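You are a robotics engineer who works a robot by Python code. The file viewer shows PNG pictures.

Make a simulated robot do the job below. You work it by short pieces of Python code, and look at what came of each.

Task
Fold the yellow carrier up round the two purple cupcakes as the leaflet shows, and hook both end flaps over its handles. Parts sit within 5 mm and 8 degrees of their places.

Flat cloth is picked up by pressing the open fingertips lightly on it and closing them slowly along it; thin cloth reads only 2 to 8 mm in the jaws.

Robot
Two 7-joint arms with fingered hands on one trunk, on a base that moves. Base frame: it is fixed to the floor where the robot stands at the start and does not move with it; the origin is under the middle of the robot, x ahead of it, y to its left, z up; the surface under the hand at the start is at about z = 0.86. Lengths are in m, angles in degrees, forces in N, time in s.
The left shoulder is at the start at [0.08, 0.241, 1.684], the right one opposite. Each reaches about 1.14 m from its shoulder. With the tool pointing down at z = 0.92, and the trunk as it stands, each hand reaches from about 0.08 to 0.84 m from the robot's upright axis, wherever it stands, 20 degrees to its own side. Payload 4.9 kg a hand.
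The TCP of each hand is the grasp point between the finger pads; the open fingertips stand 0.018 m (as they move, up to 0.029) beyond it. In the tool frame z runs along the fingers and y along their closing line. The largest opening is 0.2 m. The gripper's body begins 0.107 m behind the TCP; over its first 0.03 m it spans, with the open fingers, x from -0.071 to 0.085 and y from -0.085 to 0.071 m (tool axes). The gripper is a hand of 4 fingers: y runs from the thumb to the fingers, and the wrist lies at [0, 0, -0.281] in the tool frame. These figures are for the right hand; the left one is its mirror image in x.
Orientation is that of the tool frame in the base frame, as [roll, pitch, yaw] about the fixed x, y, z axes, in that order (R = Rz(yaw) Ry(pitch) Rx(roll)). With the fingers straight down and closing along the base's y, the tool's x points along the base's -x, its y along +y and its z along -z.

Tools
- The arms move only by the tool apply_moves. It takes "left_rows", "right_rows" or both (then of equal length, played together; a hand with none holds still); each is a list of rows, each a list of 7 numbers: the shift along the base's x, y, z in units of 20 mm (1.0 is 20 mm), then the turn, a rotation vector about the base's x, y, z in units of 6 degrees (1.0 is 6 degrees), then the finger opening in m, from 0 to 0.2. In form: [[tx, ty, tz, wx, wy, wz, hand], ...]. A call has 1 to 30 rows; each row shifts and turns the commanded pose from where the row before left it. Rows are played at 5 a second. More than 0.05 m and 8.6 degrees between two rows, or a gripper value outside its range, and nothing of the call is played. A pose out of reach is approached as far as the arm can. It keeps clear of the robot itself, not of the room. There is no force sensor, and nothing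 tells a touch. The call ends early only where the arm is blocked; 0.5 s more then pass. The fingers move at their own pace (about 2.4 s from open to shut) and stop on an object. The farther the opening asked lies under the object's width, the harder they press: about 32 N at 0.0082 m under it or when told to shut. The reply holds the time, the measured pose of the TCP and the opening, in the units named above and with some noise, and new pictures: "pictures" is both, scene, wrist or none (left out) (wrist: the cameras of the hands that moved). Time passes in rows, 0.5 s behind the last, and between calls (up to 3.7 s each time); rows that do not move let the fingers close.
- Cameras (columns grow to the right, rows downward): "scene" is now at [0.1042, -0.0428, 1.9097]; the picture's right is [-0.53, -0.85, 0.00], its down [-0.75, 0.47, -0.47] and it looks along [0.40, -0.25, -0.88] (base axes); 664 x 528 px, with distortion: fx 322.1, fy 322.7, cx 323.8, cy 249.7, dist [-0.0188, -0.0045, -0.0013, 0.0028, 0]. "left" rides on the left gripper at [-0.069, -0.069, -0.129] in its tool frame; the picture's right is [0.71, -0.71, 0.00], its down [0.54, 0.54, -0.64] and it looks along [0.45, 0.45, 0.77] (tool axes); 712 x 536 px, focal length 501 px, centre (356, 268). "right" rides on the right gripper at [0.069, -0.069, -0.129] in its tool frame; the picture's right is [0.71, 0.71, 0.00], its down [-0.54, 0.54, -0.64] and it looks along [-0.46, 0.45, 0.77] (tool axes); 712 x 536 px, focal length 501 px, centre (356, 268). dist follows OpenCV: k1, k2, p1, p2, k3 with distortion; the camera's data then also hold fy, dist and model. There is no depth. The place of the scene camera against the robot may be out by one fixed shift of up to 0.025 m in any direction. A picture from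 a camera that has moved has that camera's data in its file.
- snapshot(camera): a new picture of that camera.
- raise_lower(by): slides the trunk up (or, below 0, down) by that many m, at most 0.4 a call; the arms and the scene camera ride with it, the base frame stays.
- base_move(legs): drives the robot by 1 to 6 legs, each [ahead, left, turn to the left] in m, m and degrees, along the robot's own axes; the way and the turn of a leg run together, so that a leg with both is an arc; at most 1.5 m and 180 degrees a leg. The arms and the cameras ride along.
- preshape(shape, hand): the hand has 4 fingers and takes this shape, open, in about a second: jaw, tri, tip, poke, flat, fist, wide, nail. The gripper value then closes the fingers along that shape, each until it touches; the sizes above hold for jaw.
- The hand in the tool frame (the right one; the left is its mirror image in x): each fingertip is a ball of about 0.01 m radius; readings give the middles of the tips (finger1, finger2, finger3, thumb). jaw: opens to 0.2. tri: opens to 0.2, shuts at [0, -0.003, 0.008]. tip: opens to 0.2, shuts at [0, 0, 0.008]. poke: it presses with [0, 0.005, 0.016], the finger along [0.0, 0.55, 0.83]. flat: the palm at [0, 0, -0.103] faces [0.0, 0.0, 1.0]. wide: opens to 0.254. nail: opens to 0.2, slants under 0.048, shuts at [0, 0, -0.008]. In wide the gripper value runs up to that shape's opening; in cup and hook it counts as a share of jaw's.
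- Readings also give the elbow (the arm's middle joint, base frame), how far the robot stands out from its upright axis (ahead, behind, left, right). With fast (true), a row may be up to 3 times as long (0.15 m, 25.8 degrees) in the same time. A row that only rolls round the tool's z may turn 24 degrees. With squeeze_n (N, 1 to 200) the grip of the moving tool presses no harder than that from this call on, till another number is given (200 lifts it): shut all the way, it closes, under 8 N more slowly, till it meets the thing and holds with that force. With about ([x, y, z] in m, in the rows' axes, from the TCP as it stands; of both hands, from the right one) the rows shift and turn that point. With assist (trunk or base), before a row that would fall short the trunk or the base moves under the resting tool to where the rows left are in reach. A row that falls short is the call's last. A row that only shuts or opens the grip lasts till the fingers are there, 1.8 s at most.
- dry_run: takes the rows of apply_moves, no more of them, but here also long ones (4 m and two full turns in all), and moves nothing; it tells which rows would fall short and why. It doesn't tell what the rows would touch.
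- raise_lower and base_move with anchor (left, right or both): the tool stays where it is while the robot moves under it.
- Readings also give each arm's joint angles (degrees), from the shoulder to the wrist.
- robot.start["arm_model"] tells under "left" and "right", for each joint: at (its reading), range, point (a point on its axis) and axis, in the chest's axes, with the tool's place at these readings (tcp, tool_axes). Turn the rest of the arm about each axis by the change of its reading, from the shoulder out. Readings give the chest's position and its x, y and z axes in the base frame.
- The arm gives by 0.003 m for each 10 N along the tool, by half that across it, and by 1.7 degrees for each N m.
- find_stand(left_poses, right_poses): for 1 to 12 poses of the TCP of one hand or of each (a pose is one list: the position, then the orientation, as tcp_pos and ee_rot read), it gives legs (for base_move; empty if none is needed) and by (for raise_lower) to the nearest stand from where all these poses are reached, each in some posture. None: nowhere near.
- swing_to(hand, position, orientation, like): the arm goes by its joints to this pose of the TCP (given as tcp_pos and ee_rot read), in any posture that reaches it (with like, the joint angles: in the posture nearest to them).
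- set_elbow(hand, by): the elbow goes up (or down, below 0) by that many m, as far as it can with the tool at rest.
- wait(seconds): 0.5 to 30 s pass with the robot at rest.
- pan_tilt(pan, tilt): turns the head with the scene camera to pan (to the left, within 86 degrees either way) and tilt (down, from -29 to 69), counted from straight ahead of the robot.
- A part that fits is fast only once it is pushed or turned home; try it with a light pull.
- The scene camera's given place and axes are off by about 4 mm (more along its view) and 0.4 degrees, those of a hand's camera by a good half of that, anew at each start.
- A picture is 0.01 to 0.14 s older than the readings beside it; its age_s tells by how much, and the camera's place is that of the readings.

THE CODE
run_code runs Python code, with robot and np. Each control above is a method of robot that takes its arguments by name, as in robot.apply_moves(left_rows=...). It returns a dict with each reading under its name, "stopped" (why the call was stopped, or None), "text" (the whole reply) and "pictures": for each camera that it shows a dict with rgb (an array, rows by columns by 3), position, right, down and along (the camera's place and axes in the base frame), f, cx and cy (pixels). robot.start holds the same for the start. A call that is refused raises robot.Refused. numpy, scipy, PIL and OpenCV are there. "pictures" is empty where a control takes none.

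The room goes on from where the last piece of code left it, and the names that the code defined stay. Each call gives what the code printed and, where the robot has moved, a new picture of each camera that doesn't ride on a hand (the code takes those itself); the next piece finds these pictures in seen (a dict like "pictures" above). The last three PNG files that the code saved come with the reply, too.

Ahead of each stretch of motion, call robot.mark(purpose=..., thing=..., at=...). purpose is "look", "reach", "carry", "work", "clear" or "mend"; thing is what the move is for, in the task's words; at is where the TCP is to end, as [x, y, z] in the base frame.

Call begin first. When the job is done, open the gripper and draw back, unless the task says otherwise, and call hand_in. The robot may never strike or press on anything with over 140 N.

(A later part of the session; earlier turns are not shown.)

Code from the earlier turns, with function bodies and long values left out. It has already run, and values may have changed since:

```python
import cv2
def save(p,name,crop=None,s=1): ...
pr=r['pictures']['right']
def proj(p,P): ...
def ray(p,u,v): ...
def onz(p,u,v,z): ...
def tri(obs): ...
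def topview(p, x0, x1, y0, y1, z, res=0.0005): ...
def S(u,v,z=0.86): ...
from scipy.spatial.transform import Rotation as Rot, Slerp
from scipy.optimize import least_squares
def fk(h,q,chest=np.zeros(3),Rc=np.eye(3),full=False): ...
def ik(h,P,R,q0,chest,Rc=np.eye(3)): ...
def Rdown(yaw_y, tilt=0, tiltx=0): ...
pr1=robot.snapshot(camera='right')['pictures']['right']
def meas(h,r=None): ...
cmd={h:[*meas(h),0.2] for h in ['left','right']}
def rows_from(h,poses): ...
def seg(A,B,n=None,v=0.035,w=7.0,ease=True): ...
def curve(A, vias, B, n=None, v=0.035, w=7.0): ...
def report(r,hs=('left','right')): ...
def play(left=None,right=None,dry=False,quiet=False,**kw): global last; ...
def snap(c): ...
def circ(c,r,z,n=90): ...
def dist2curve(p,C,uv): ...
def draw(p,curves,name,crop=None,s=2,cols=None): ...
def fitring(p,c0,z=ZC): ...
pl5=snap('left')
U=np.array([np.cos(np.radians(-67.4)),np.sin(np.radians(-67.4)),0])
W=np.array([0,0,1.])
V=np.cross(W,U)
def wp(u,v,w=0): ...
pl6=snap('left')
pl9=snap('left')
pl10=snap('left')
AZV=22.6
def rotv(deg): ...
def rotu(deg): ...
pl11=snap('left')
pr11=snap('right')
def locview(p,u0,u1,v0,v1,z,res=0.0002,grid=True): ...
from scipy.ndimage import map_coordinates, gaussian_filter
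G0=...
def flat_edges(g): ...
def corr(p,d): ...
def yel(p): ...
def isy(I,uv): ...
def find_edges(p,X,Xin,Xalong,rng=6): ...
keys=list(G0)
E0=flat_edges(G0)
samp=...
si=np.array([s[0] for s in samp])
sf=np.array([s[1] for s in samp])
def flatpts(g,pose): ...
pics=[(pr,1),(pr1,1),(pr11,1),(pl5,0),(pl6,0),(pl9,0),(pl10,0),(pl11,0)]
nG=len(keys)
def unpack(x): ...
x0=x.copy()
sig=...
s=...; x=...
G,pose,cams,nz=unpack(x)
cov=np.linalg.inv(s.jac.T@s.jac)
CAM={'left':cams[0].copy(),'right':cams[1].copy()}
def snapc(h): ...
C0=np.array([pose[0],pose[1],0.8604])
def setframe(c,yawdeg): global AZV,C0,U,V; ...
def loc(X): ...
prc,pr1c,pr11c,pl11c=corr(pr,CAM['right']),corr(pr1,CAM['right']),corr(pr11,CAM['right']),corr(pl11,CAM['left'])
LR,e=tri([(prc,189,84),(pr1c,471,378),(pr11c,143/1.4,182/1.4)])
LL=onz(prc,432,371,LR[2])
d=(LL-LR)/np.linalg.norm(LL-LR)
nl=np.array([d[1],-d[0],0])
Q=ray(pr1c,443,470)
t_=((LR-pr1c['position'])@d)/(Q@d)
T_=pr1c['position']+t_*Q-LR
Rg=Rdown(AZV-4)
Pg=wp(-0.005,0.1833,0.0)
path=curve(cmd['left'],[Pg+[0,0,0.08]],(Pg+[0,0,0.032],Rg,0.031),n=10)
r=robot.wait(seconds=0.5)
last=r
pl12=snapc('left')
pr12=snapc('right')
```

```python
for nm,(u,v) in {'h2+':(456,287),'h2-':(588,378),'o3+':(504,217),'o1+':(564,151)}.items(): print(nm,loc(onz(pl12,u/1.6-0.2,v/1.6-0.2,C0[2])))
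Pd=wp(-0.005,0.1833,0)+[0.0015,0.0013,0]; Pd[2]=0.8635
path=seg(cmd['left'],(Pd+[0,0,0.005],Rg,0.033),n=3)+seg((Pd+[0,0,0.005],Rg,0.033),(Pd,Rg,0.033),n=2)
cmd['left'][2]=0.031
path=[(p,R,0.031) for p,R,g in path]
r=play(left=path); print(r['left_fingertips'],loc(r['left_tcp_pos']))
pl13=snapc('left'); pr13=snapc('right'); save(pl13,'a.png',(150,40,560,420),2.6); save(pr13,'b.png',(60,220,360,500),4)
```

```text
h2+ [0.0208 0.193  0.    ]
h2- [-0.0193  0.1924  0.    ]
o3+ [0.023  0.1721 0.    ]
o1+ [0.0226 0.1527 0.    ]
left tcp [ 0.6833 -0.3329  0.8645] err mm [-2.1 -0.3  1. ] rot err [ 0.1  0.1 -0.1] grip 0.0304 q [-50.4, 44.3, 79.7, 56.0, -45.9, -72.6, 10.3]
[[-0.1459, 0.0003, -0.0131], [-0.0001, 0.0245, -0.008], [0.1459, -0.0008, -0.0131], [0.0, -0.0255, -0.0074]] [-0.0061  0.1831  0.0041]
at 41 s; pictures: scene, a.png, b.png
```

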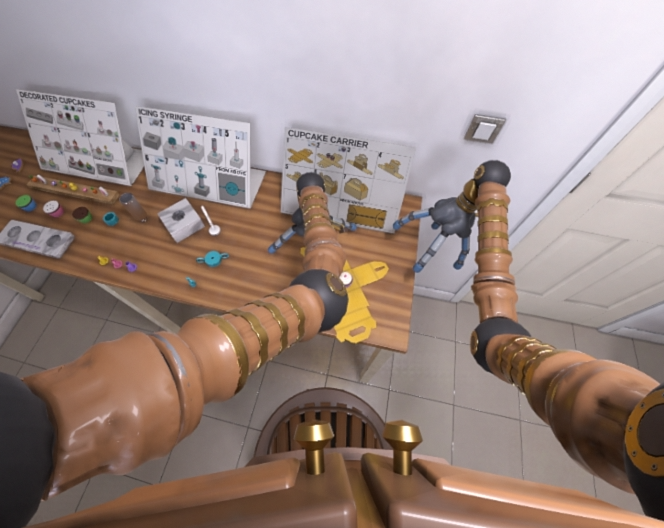

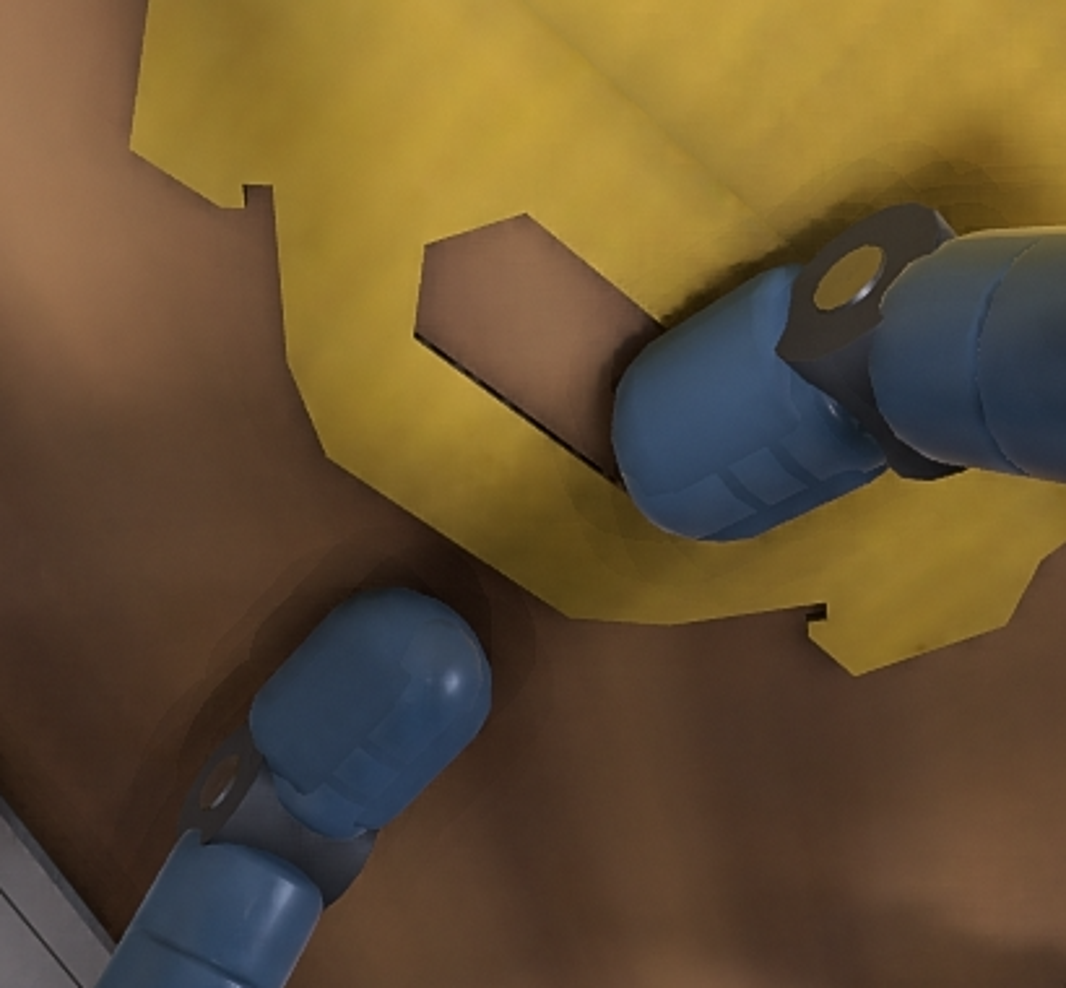

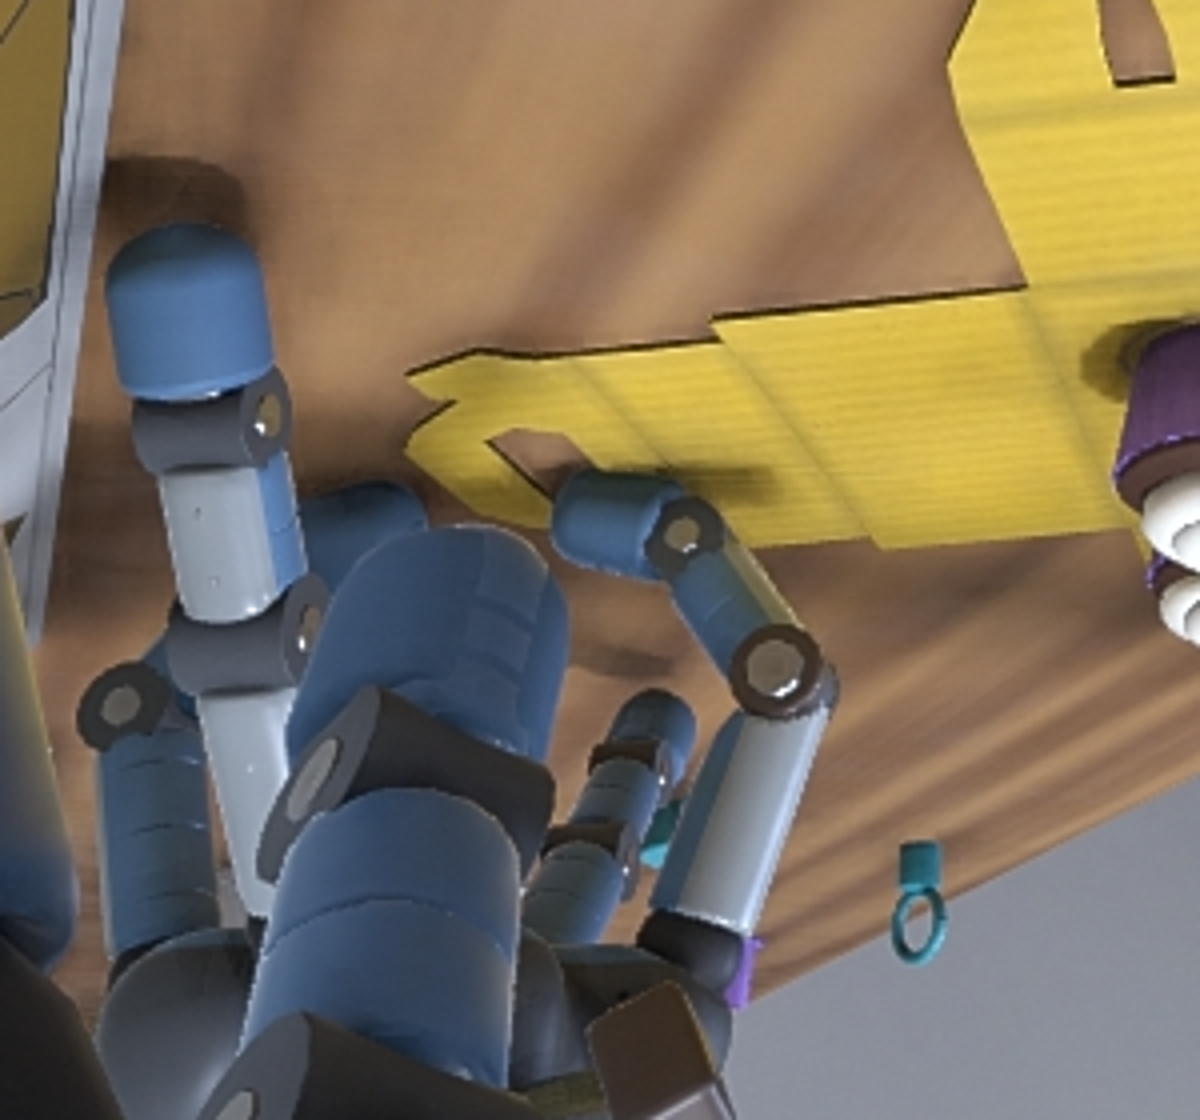

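```python
Pd2=Pd+[0,0,-0.002]
r=play(left=[(Pd2,Rg,0.031)]); print(r['left_fingertips'],loc(r['left_tcp_pos']))
pl14=snapc('left'); pr14=snapc('right'); save(pl14,'a.png',(150,40,560,420),2.6)
def flow(p0,p1,pts):
    a=cv2.cvtColor(p0['rgb'],cv2.COLOR_RGB2GRAY); b=cv2.cvtColor(p1['rgb'],cv2.COLOR_RGB2GRAY)
    q,st,er=cv2.calcOpticalFlowPyrLK(a,b,np.array(pts,np.float32).reshape(-1,1,2),None,winSize=(15,15))
    return q.reshape(-1,2)-np.array(pts)
print(flow(pr13,pr14,[(60+685/4,220+535/4),(60+775/4,220+667/4),(60+266/4,220+416/4),(60+120/4,220+705/4)]))
print(flow(pl13,pl14,[(150+850/2.6,40+277/2.6),(150+220/2.6,40+787/2.6),(150+415/2.6,40+335/2.6),(150+820/2.6,40+610/2.6)]))
```

```text
left tcp [ 0.6829 -0.3329  0.863 ] err mm [-2.5 -0.3  1.5] rot err [ 0.1  0.1 -0.1] grip 0.0304 q [-50.4, 44.1, 79.7, 55.8, -45.8, -72.4, 10.3]
[[-0.1459, 0.0003, -0.0131], [-0.0001, 0.0245, -0.008], [0.1459, -0.0008, -0.0131], [0.0, -0.0255, -0.0074]] [-0.0063  0.1828  0.0026]
[[ 0.6106 -1.8333]
 [ 0.7265 -2.139 ]
 [ 1.3679 -1.9393]
 [ 1.1661 -2.1721]]
[[-0.5277  0.6611]
 [ 0.0227 -0.0623]
 [-2.3706  3.4878]
 [-0.9626  3.7972]]
at 42 s; pictures: scene, a.png
```

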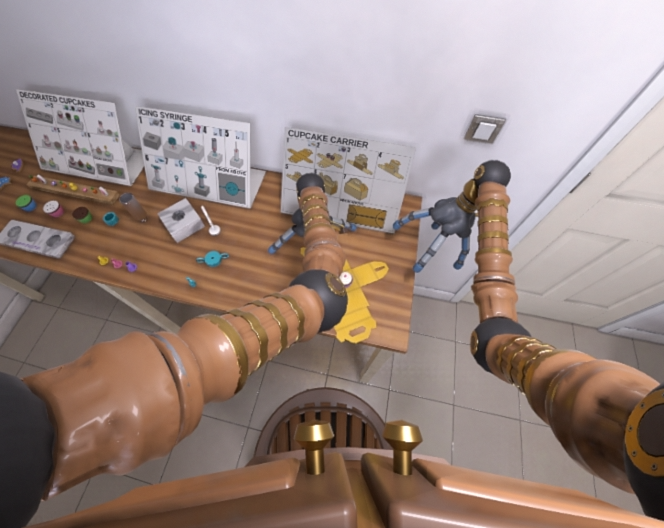

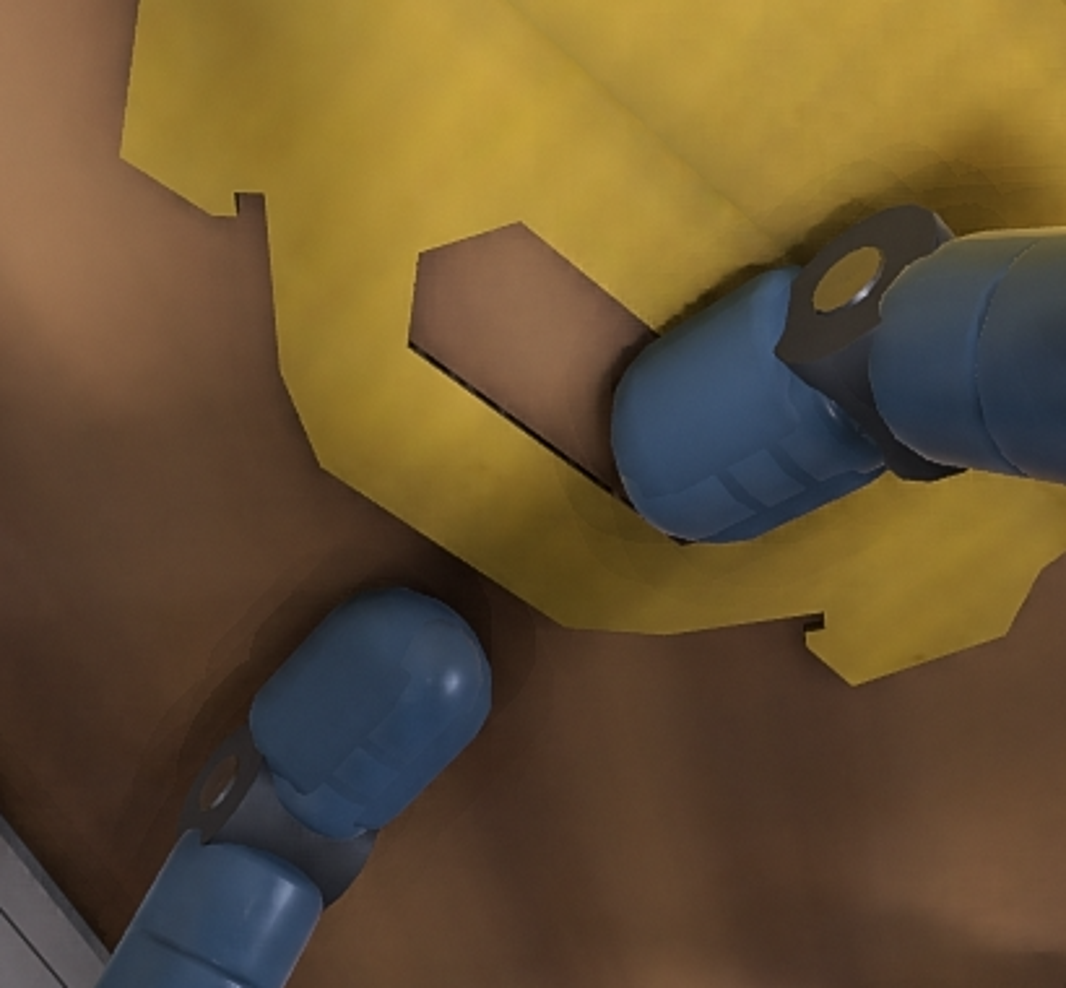

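```python
Pd3=Pd2+[0.0004,0,-0.0017]
r=play(left=[(Pd3,Rg,0.031)]); print(r['left_fingertips'],loc(r['left_tcp_pos']))
pl15=snapc('left'); pr15=snapc('right'); save(pl15,'a.png',(150,40,560,420),2.6)
print(flow(pr14,pr15,[(60+685/4,220+530/4),(60+775/4,220+662/4),(60+270/4,220+410/4),(60+124/4,220+698/4)]))
print(flow(pl14,pl15,[(150+850/2.6,40+277/2.6),(150+220/2.6,40+787/2.6),(150+410/2.6,40+345/2.6),(150+820/2.6,40+620/2.6),(150+450/2.6,40+683/2.6)]))
```

```text
left tcp [ 0.6836 -0.3317  0.8622] err mm [-2.2  0.9  2.4] rot err [ 0.1  0.1 -0.1] grip 0.0305 q [-49.9, 44.2, 79.5, 55.1, -46.0, -72.2, 10.5]
[[-0.1459, 0.0003, -0.0131], [-0.0001, 0.0245, -0.008], [0.1459, -0.0008, -0.0131], [0.0, -0.0255, -0.0074]] [-0.0071  0.1839  0.0018]
[[-1.427  -1.0373]
 [-1.0165 -1.1999]
 [-0.9955 -1.8129]
 [-0.6017 -1.469 ]]
[[-1.1283  1.5911]
 [-0.0435  0.2691]
 [ 1.2525  0.401 ]
 [ 2.2397  1.0795]
 [ 0.2431  0.1369]]
at 42 s; pictures: scene, a.png
```

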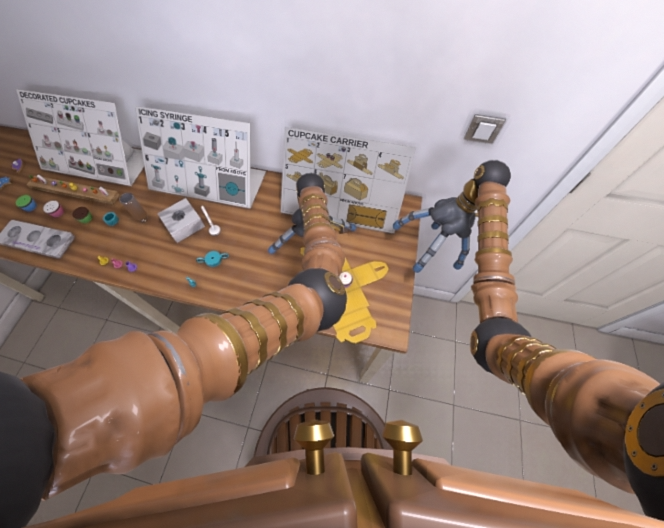

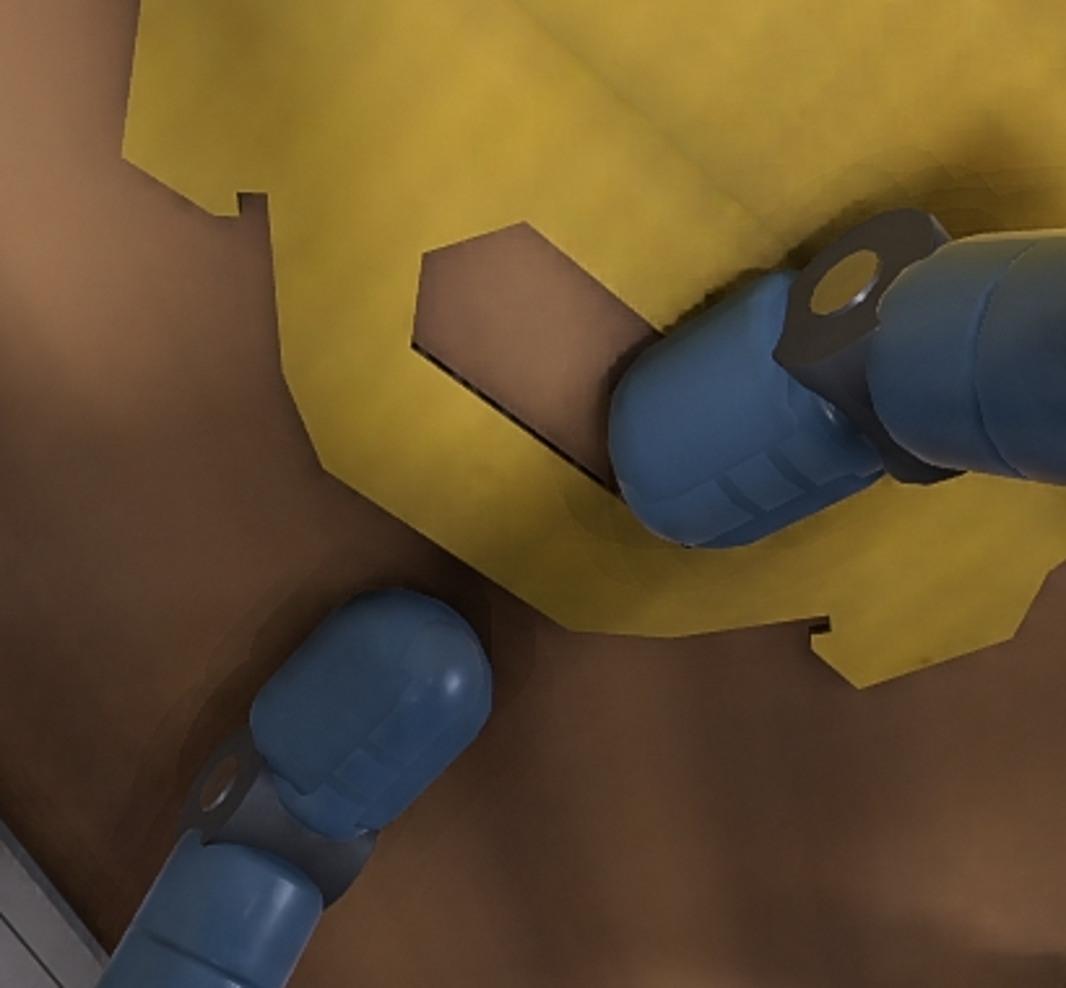

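```python
robot.mark(purpose='work',thing='far side wall of the yellow carrier',at=wp(-0.005,0.07,0.105).tolist())
r=play(left=[(Pd3,Rg,0.0)],squeeze_n=5); print(r['left_fingertips'],loc(r['left_tcp_pos']))
pl16=snapc('left'); pr16=snapc('right'); save(pl16,'a.png',(150,40,560,420),2.6); save(pr16,'b.png',(60,220,360,500),4)
```

```text
left tcp [ 0.6837 -0.3327  0.863 ] err mm [-2.1 -0.1  3.2] rot err [-0.   0.  -0.1] grip 0.0114 q [-50.1, 44.2, 79.5, 55.3, -45.9, -72.2, 10.5]
[[-0.1459, 0.0003, -0.0131], [-0.0003, 0.0167, -0.0073], [0.1459, -0.0008, -0.0131], [0.0002, -0.017, -0.0073]] [-0.0062  0.1836  0.0026]
at 43 s; pictures: scene, a.png, b.png
```

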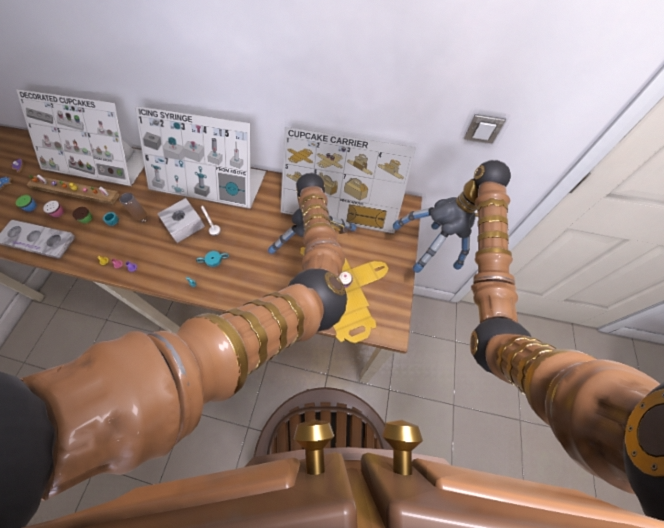

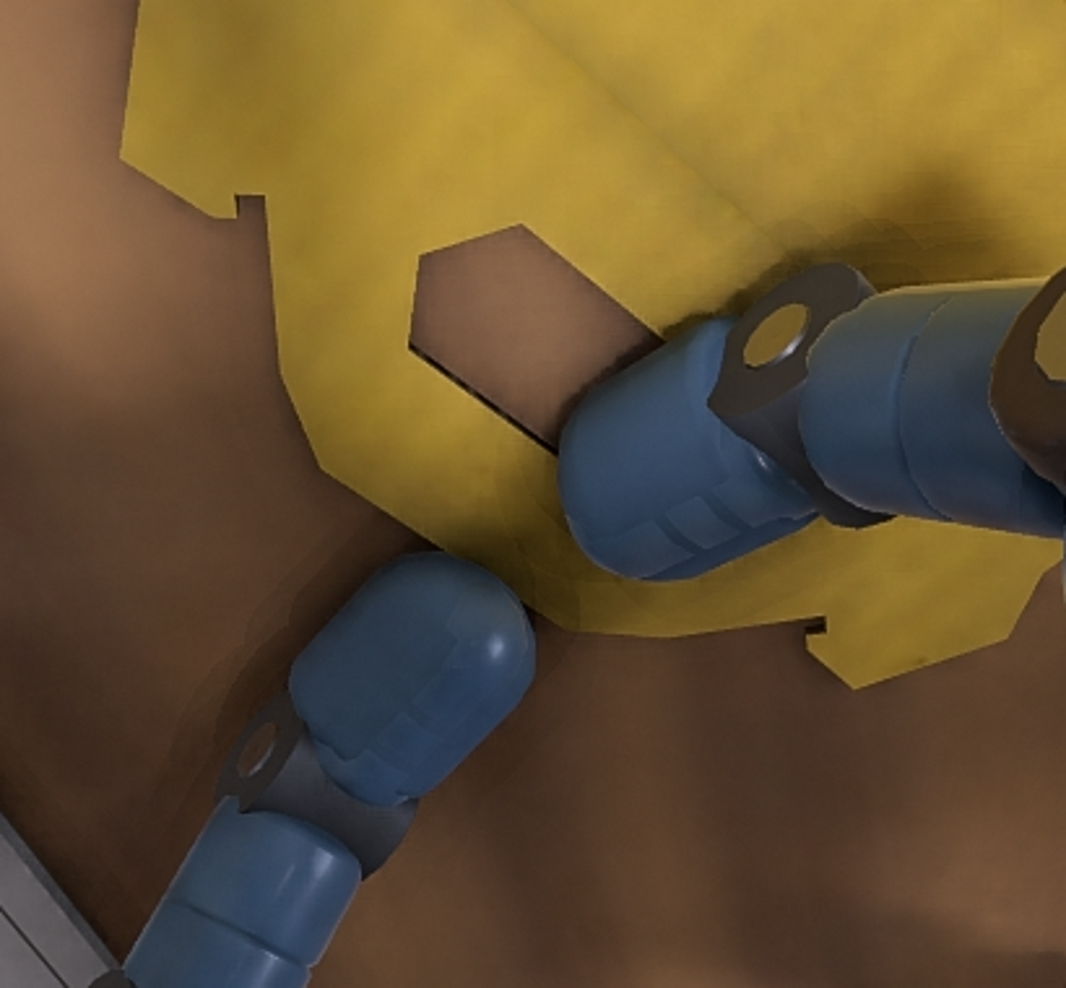

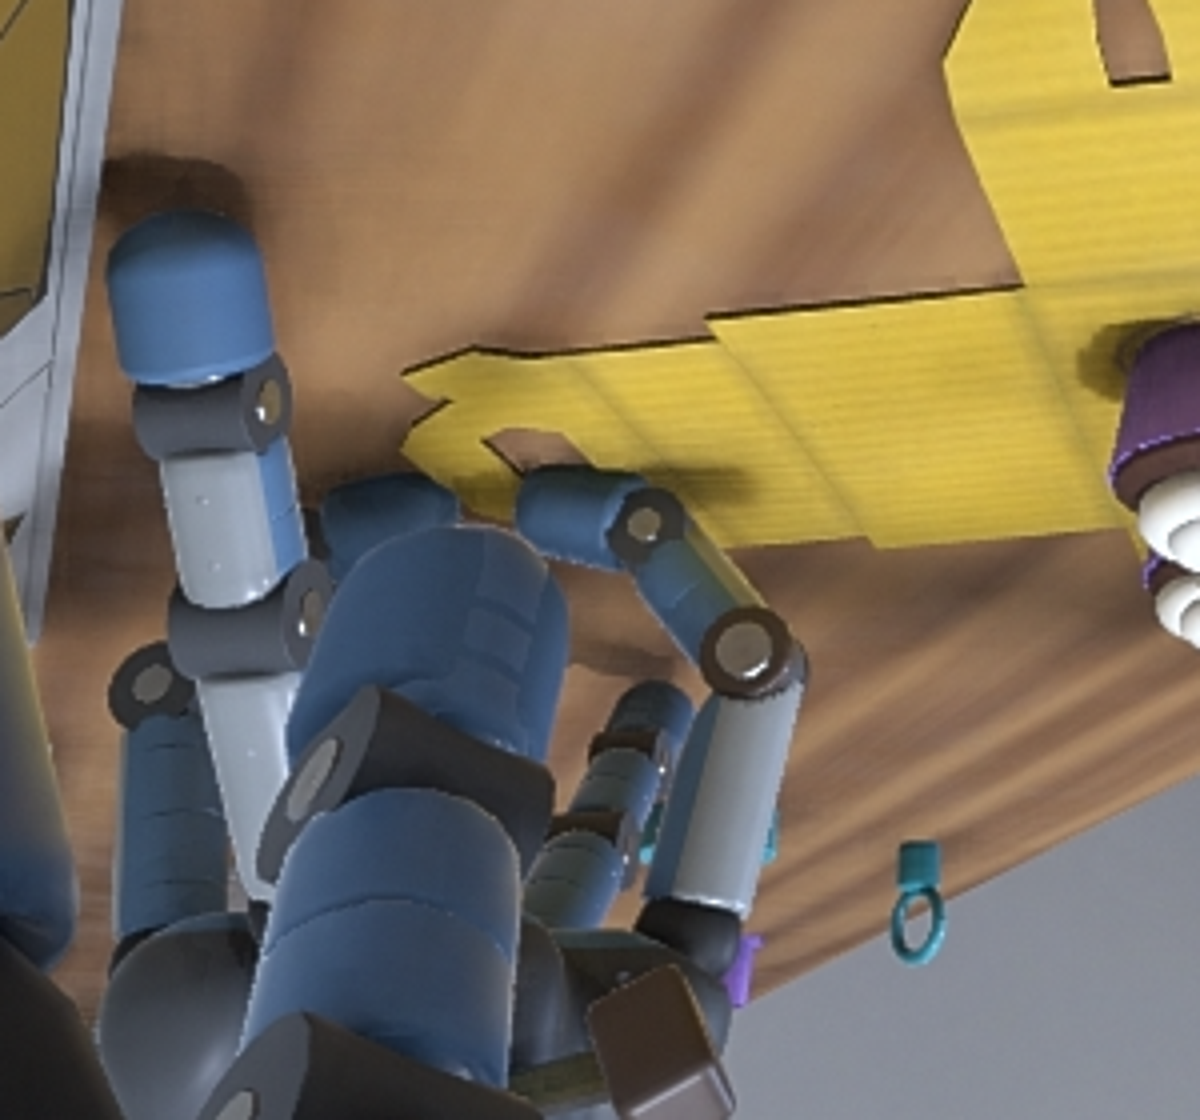

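```python
BV,LW,LR_=0.0362,0.0665,0.0343
C0=C0+0.001*V
def e2(a): a=np.radians(a); return np.array([np.cos(a),np.sin(a)])
def chain_tcp(side,tw,tr,phi,u,gl=0.0461,h=0.0033):
    q=np.array([BV,-0.0007])+LW*e2(tw)+LR_*e2(tw+tr)+gl*e2(phi)+h*e2(phi+90)
    return wp(u,side*q[0],q[1])
offL=np.array([0.0018,0.0006,0])
def farpose(tw,tr,phi,g=0.0): return (chain_tcp(1,tw,tr,phi,-0.0062)+offL,rotu(phi)@Rg,g)
print(farpose(0,0,0)[0],cmd['left'][0], (rotu(10)@V))
path=[farpose(a,b,0) for a,b in [(1,1),(3.5,4),(7,7),(11,9),(15,10)]]
r=play(left=path); print(r['left_fingertips'],loc(r['left_tcp_pos']))
pl17=snapc('left'); pr17=snapc('right'); save(pl17,'a.png',None,1.5); save(pr17,'b.png',(60,150,660,536),2.2)
```

```text
[ 0.686  -0.3319  0.863 ] [ 0.6858 -0.3326  0.8598] [0.9091 0.3787 0.1736]
left tcp [ 0.6786 -0.3347  0.8949] err mm [-2.3 -0.7  0.2] rot err [-0.   0.  -0.1] grip 0.0121 q [-54.5, 44.8, 81.3, 63.0, -45.5, -76.6, 8.2]
[[-0.121, -0.0004, 0.0042], [0.0009, 0.0122, -0.0103], [0.1201, -0.0004, 0.0041], [0.0012, -0.0142, -0.0107]] [-0.0063  0.1771  0.0345]
at 45 s; pictures: scene, a.png, b.png
```

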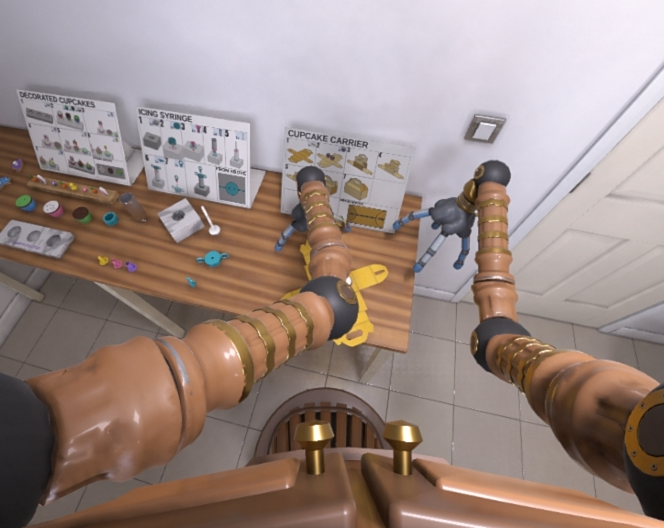

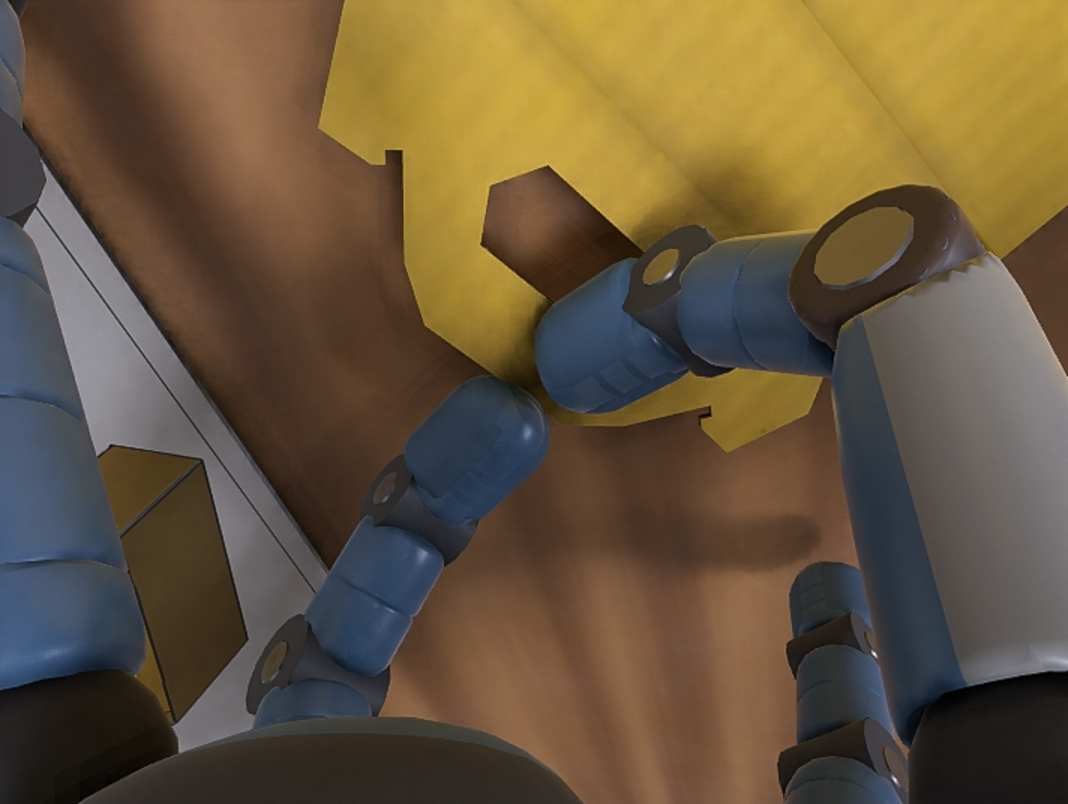

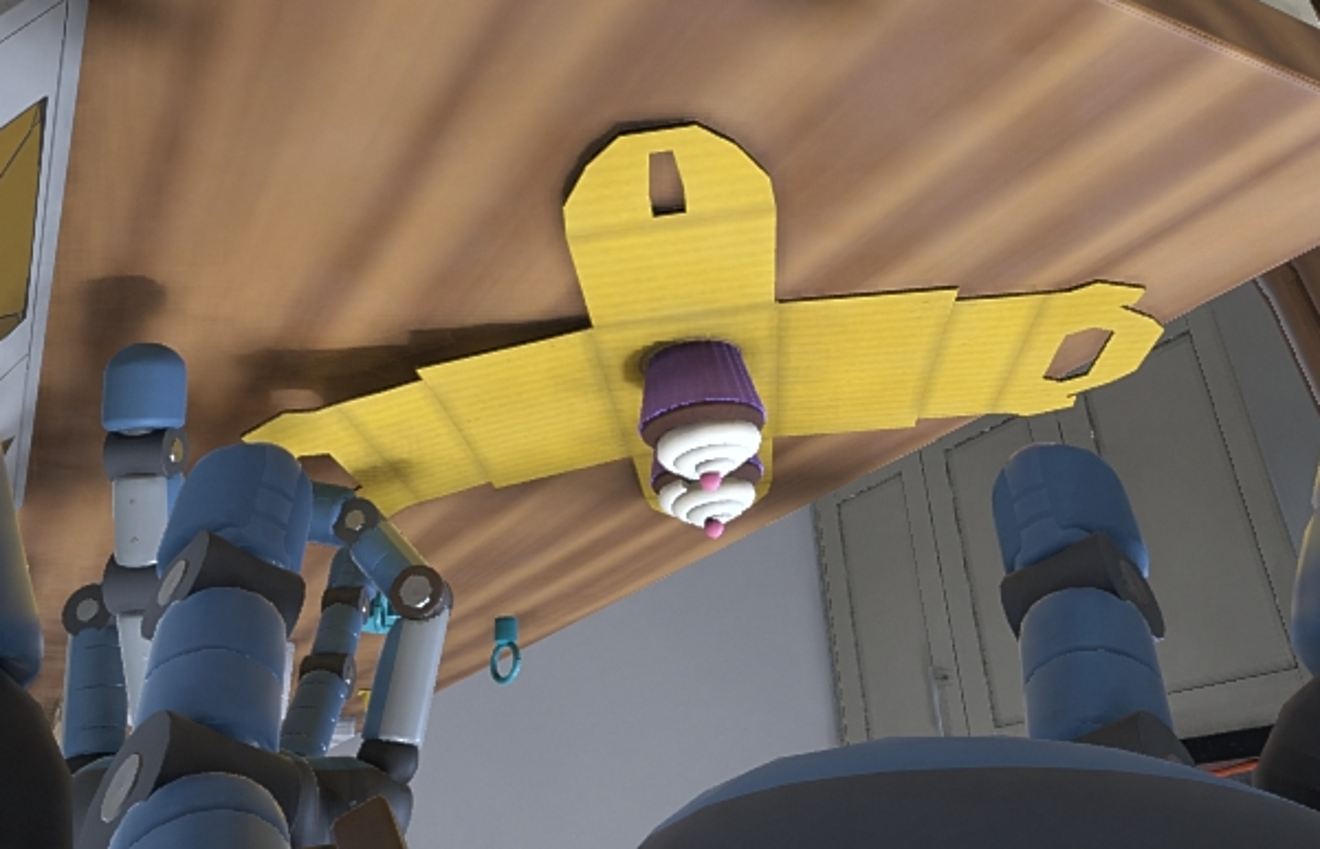

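```python
TH=0.0015; HC=0.1372; FC=0.1378; AA=G['a']; WT=G['wt']
# state: x,y,z(top),yaw,roll(about u),pitch(about v), far(w,r,h), near(w,r,h), right(w,f), left(w,f)   (angles in degrees)
names=['x','y','z','yaw','roll','pitch','Fw','Fr','Fh','Nw','Nr','Nh','Rw','Rf','Lw','Lf']
def fold(Q,st,h=None,pid=None):
    Q=np.atleast_2d(Q); n=len(Q); h=np.zeros(n) if h is None else np.broadcast_to(h,(n,))
    if pid is None: pid=panel_id(Q)
    out=np.zeros((n,3)); nr=np.zeros((n,3))
    for k in range(11):
        m=pid==k
        if not m.any(): continue
        if k==0: out[m]=np.c_[Q[m],h[m]]; nr[m]=[0,0,1]; continue
        if k<=6: sg=1 if k<=3 else -1; j=(k-1)%3; ang=st[6:9] if k<=3 else st[9:12]; br=[BV,WT,HC]; ax=1
        else: sg=1 if k<=8 else -1; j=(k-7)%2; ang=st[12:14] if k<=8 else st[14:16]; br=[AA,FC]; ax=0
        o=np.array([br[0],0.]); a=0
        for i in range(j+1):
            a+=ang[i]
            if i<j: o=o+(br[i+1]-br[i])*e2(a)
        q=o+(sg*Q[m,ax]-br[j])[:,None]*e2(a)+h[m][:,None]*e2(a+90)
        X=np.zeros((m.sum(),3)); X[:,ax]=sg*q[:,0]; X[:,1-ax]=Q[m,1-ax]; X[:,2]=q[:,1]; out[m]=X
        N=np.zeros(3); N[ax]=sg*e2(a+90)[0]; N[2]=e2(a+90)[1]; nr[m]=N
    R=Rot.from_euler('ZXY',st[3:6],degrees=True).as_matrix()
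    return out@R.T+np.array([st[0],st[1],st[2]-TH/2]),nr@R.T
def panel_id(Q):
    u,v=Q[:,0],Q[:,1]; au,av=abs(u),abs(v); pid=np.zeros(len(Q),int)
    s=av>BV; pid[s]=(np.where(v>0,1,4)+(av>WT)+(av>HC))[s]
    e=(au>AA)&~s; pid[e]=(np.where(u>0,7,9)+(au>FC))[e]
    return pid
E=flat_edges(G); A_=E[si,0];B_=E[si,1]; SQ=A_+(B_-A_)*sf[:,None]; ST=(B_-A_)/np.linalg.norm(B_-A_,axis=1)[:,None]; SN=np.stack([-ST[:,1],ST[:,0]],1)
SP=panel_id(SQ+0.0005*SN)
def outlines(st,h=0):
    cs=[]
    for A,B in E:
        Q=A+(B-A)*np.linspace(0,1,12)[:,None]; t=(B-A)/np.linalg.norm(B-A)
        cs.append(fold(Q,st,h,panel_id(Q+0.0002*np.array([-t[1],t[0]])))[0])
    for s in (1,-1):
        for v,w_ in ((BV,AA),(WT,G['ru']),(HC,G['ru'])): cs.append(fold(np.array([[-w_,s*v],[w_,s*v]])*0.9999,st,h)[0])
        for u in (AA,FC): cs.append(fold(np.array([[s*u,-0.034],[s*u,0.034]])*0.9999,st,h)[0])
    return cs
def fitstate(st0,pics,free=None,pts=(),rngs=(20,12,7,4),sigs=None,use=None,verbose=True):
    st=np.array(st0,float); free=[names.index(k) for k in (free or names)]
    sg=np.array([0.02,0.02,0.003,6,5,2]+[15]*10,float)
    for k,v in (sigs or {}).items(): sg[names.index(k)]=v
    st00=st.copy()
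    for rng in rngs:
        obs=[]
        for p in pics:
            X,N=fold(SQ,st,0,SP); h=np.sign(((p['position']-X)*N).sum(1))*TH/2
            X,_=fold(SQ,st,h,SP)
            e,n,ok=find_edges(p,X,fold(SQ+0.001*SN,st,h,SP)[0],fold(SQ+0.001*ST,st,h,SP)[0],rng)
            if use is not None: ok&=np.isin(SP,use)
            obs.append((e,n,ok,h))
        def f(y):
            s=st.copy(); s[free]=y; res=[]
            for p,(e,n,ok,h) in zip(pics,obs):
                if ok.any():
                    d=((proj(p,fold(SQ[ok],s,h[ok],SP[ok])[0])-e[ok])*n[ok]).sum(1); c=max(0.7,rng/5)
                    res.append(np.sign(d)*np.sqrt(np.log1p((d/c)**2))*0.7)
            for p,q,uv in pts: res.append((proj(p,fold(np.array([q])*0.9999,s)[0])[0]-uv)*1.0)
            return np.r_[np.concatenate(res) if res else [],(y-st00[free])/sg[free]]
        s=least_squares(f,st[free],x_scale=sg[free],max_nfev=20); st[free]=s.x
    if verbose:
        print({k:round(float(v),4 if i<3 else 1) for i,(k,v) in enumerate(zip(names,st))},[int(o[2].sum()) for o in obs],round(float(np.median(abs(s.fun))),2))
        if pts: print([ (proj(p,fold(np.array([q])*0.9999,st)[0])[0]-uv).round(1).tolist() for p,q,uv in pts])
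    return st
st=np.array([*C0,-71.4,0,0,12,3,-8,0,0,0,0,0,0,0.]); st[:3]+=-0.012*U-0.004*V
def B_(u,v): return (60+u/2.2-0.3,150+v/2.2-0.3)
pts=[(pr17,(AA,0.0343),B_(594,329)),(pr17,(AA,-0.0343),B_(777,302)),(pr17,(AA,WT),B_(415,369)),(pr17,(AA,-WT),B_(957,289)),(pr17,(-AA,WT),B_(494,488)),(pr17,(-AA,-WT),B_(916,427)),(pr17,(G['e2u'],-G['e2v']),B_(1146,288)),(pr17,(G['e2u'],G['e2v']),B_(241,438)),(pr17,(G['f3u'],0.011),B_(618,133)),(pr17,(G['f3u'],-0.011),B_(697,124)),
(pl17,(G['e2u'],G['e2v']),(318/1.5,128/1.5)),(pl17,(-G['e2u'],G['e2v']),(727/1.5,452/1.5))]
st=fitstate(st,[],pts=pts,rngs=(1,))
st=fitstate(st,[pl17,pr17],rngs=(8,5,3))
draw(pr17,outlines(st),'b.png',(60,150,660,536),2.2); draw(pl17,outlines(st),'a.png',None,1.5)
```

```text
{'x': 0.508, 'y': -0.4046, 'z': 0.863, 'yaw': -69.4, 'roll': 3.9, 'pitch': 0.1, 'Fw': 5.5, 'Fr': 5.4, 'Fh': -0.6, 'Nw': 4.2, 'Nr': -0.4, 'Nh': -0.1, 'Rw': -0.2, 'Rf': -0.1, 'Lw': 0.0, 'Lf': 0.0} [] 0.3
[[-0.6, 0.2], [-1.9, 0.8], [-0.1, 0.5], [-0.0, 0.1], [-0.0, 0.3], [-1.3, 0.0], [-0.9, 0.3], [-0.3, 1.3], [-0.1, 0.6], [-1.3, -0.4], [0.8, -1.9], [0.5, -0.3]]
{'x': 0.5081, 'y': -0.4052, 'z': 0.8625, 'yaw': -69.5, 'roll': 3.6, 'pitch': 0.1, 'Fw': 5.8, 'Fr': 3.2, 'Fh': 5.1, 'Nw': 3.6, 'Nr': 0.2, 'Nh': 0.2, 'Rw': 0.1, 'Rf': 0.2, 'Lw': -0.4, 'Lf': 1.0} [61, 428] 0.18
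at 45 s; pictures: b.png, a.png
```

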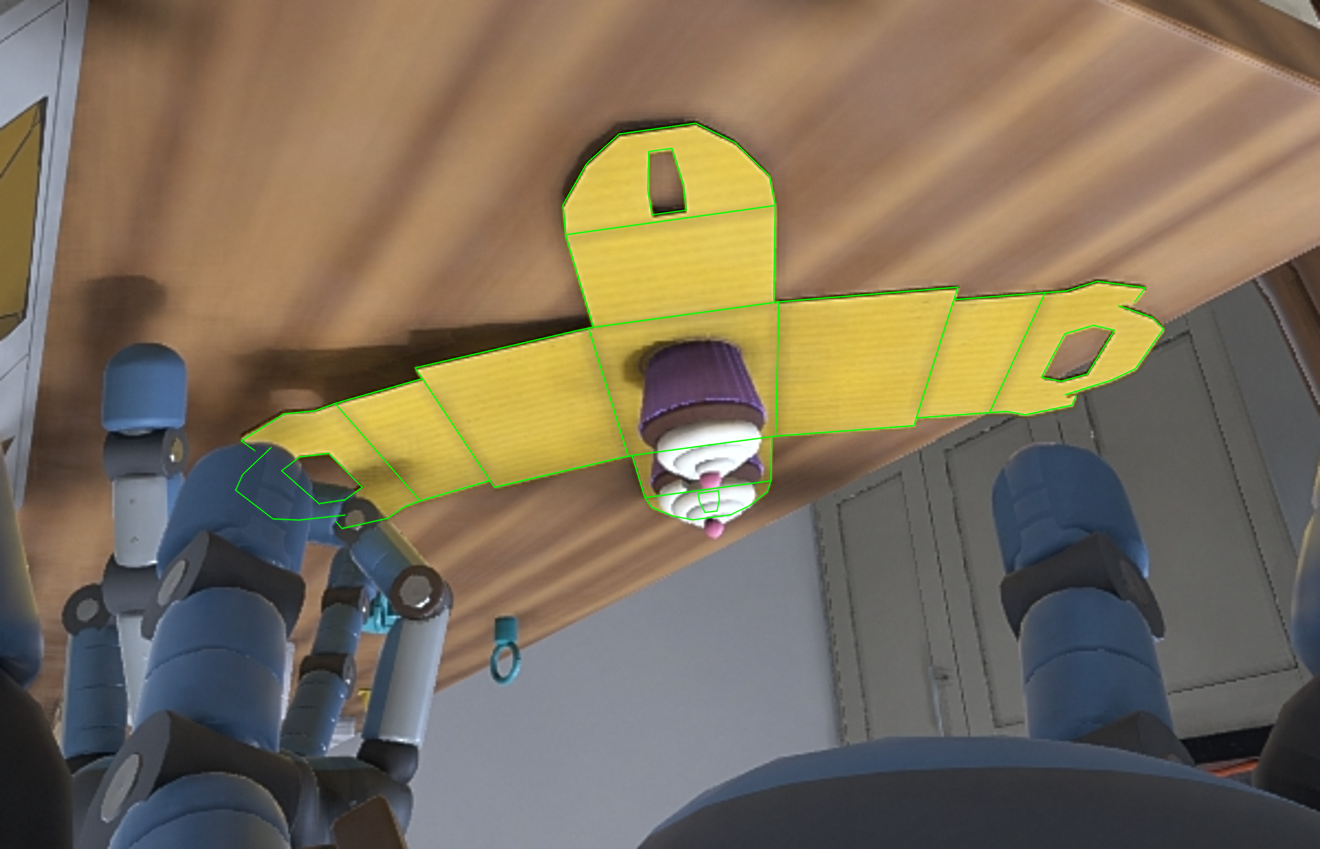

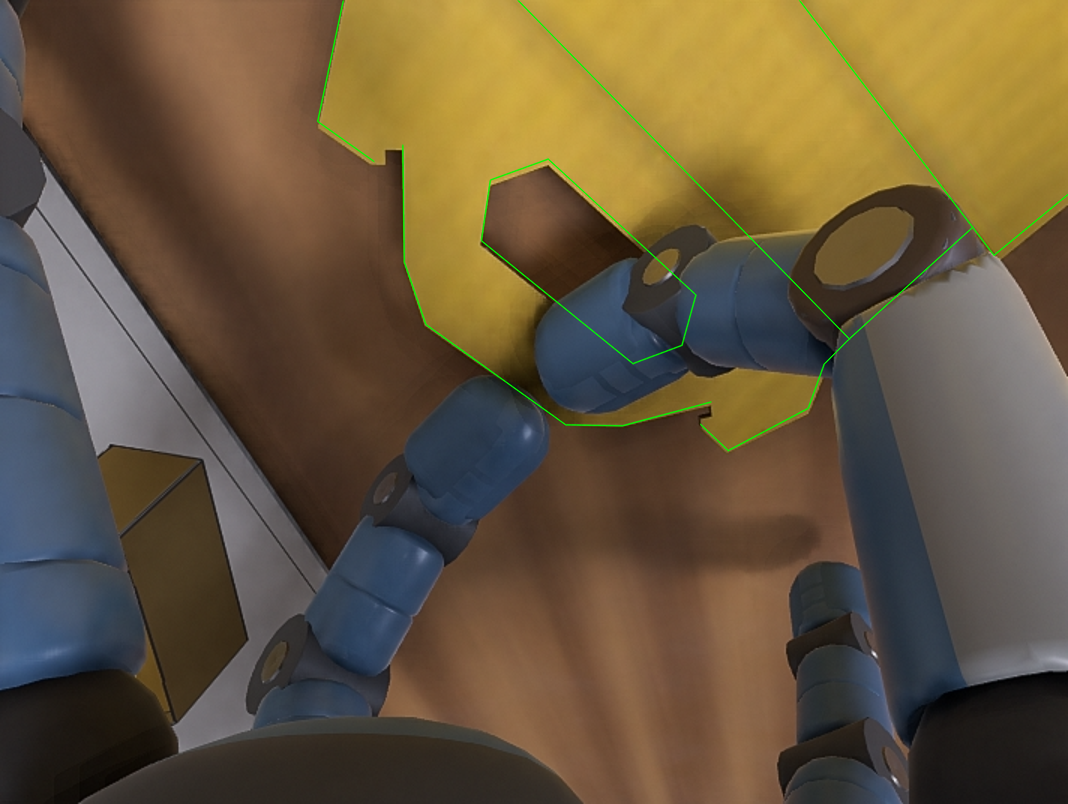

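```python
def toolpts(h,st,Q):
    P,R=meas(h); X=fold(np.array(Q),st)[0]; return (X-P)@R*1000
print(toolpts('left',st,[(-0.006,0.1934),(-0.006,0.1732),(-0.006,0.1533),(-0.006,0.1373),(-0.006,0.103),(-0.006,0.0363)]).round(1))
pts=[(pl17,(G['e2u'],G['e2v']),(318/1.5,128/1.5)),(pl17,(-G['e2u'],G['e2v']),(727/1.5,452/1.5)),(pl17,(G['h2u'],G['h2v']),(426/1.5,325/1.5)),(pl17,(G['o1u'],G['o3v']),(481/1.5,244/1.5)),(pl17,(G['o1u'],G['o1v']),(548/1.5,166/1.5)),(pl17,(G['o2u'],G['o2v']),(489/1.5,186/1.5)),(pl17,(-G['e1u'],G['e1v']),(810/1.5,414/1.5)),(pl17,(-AA,WT),(1003/1.5,257/1.5))]
st2=fitstate(st,[pl17,pr17],pts=pts,rngs=(5,3))
print(toolpts('left',st2,[(-0.006,0.1934),(-0.006,0.1732),(-0.006,0.1533),(-0.006,0.1373),(-0.006,0.103),(-0.006,0.0363)]).round(1))
P,R=meas('left'); ft=np.array(last['left_fingertips'])@R.T+P
def ball(p,c,r=0.01):
    d=c-p['position']; d/=np.linalg.norm(d); a=np.cross(d,[0.3,0.2,1]); a/=np.linalg.norm(a); b=np.cross(d,a); t=np.linspace(0,2*np.pi,60)[:,None]
    return c+r*(np.cos(t)*a+np.sin(t)*b)
draw(pl17,outlines(st2)+[ball(pl17,c) for c in ft],'a.png',(230,90,520,350),4)
draw(pr17,outlines(st2)+[ball(pr17,c) for c in ft],'b.png',(90,280,300,450),5)
```

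```text
[[  -0.     4.6   -4.6]
 [  -0.7  -14.7    1.6]
 [  -1.4  -33.6    7.6]
 [  -1.9  -48.9   12.5]
 [  -3.1  -82.3   19.9]
 [  -5.4 -148.1   30.8]]
{'x': 0.5081, 'y': -0.4048, 'z': 0.8625, 'yaw': -69.4, 'roll': 3.7, 'pitch': 0.1, 'Fw': 6.8, 'Fr': 1.5, 'Fh': 3.6, 'Nw': 3.7, 'Nr': 0.3, 'Nh': 0.2, 'Rw': -0.1, 'Rf': 0.4, 'Lw': -0.4, 'Lf': 1.2} [78, 423] 0.33
[[0.1, -2.8], [0.2, -0.8], [-0.2, -0.4], [0.1, -1.2], [0.4, -3.0], [0.9, -2.6], [-1.0, -2.7], [-3.8, 0.8]]
[[   0.4    5.1   -3.7]
 [  -0.3  -14.3    1.7]
 [  -0.9  -33.5    7.1]
 [  -1.5  -48.9   11.4]
 [  -2.7  -82.4   18.6]
 [  -5.1 -147.9   30.8]]
at 45 s; pictures: a.png, b.png
```

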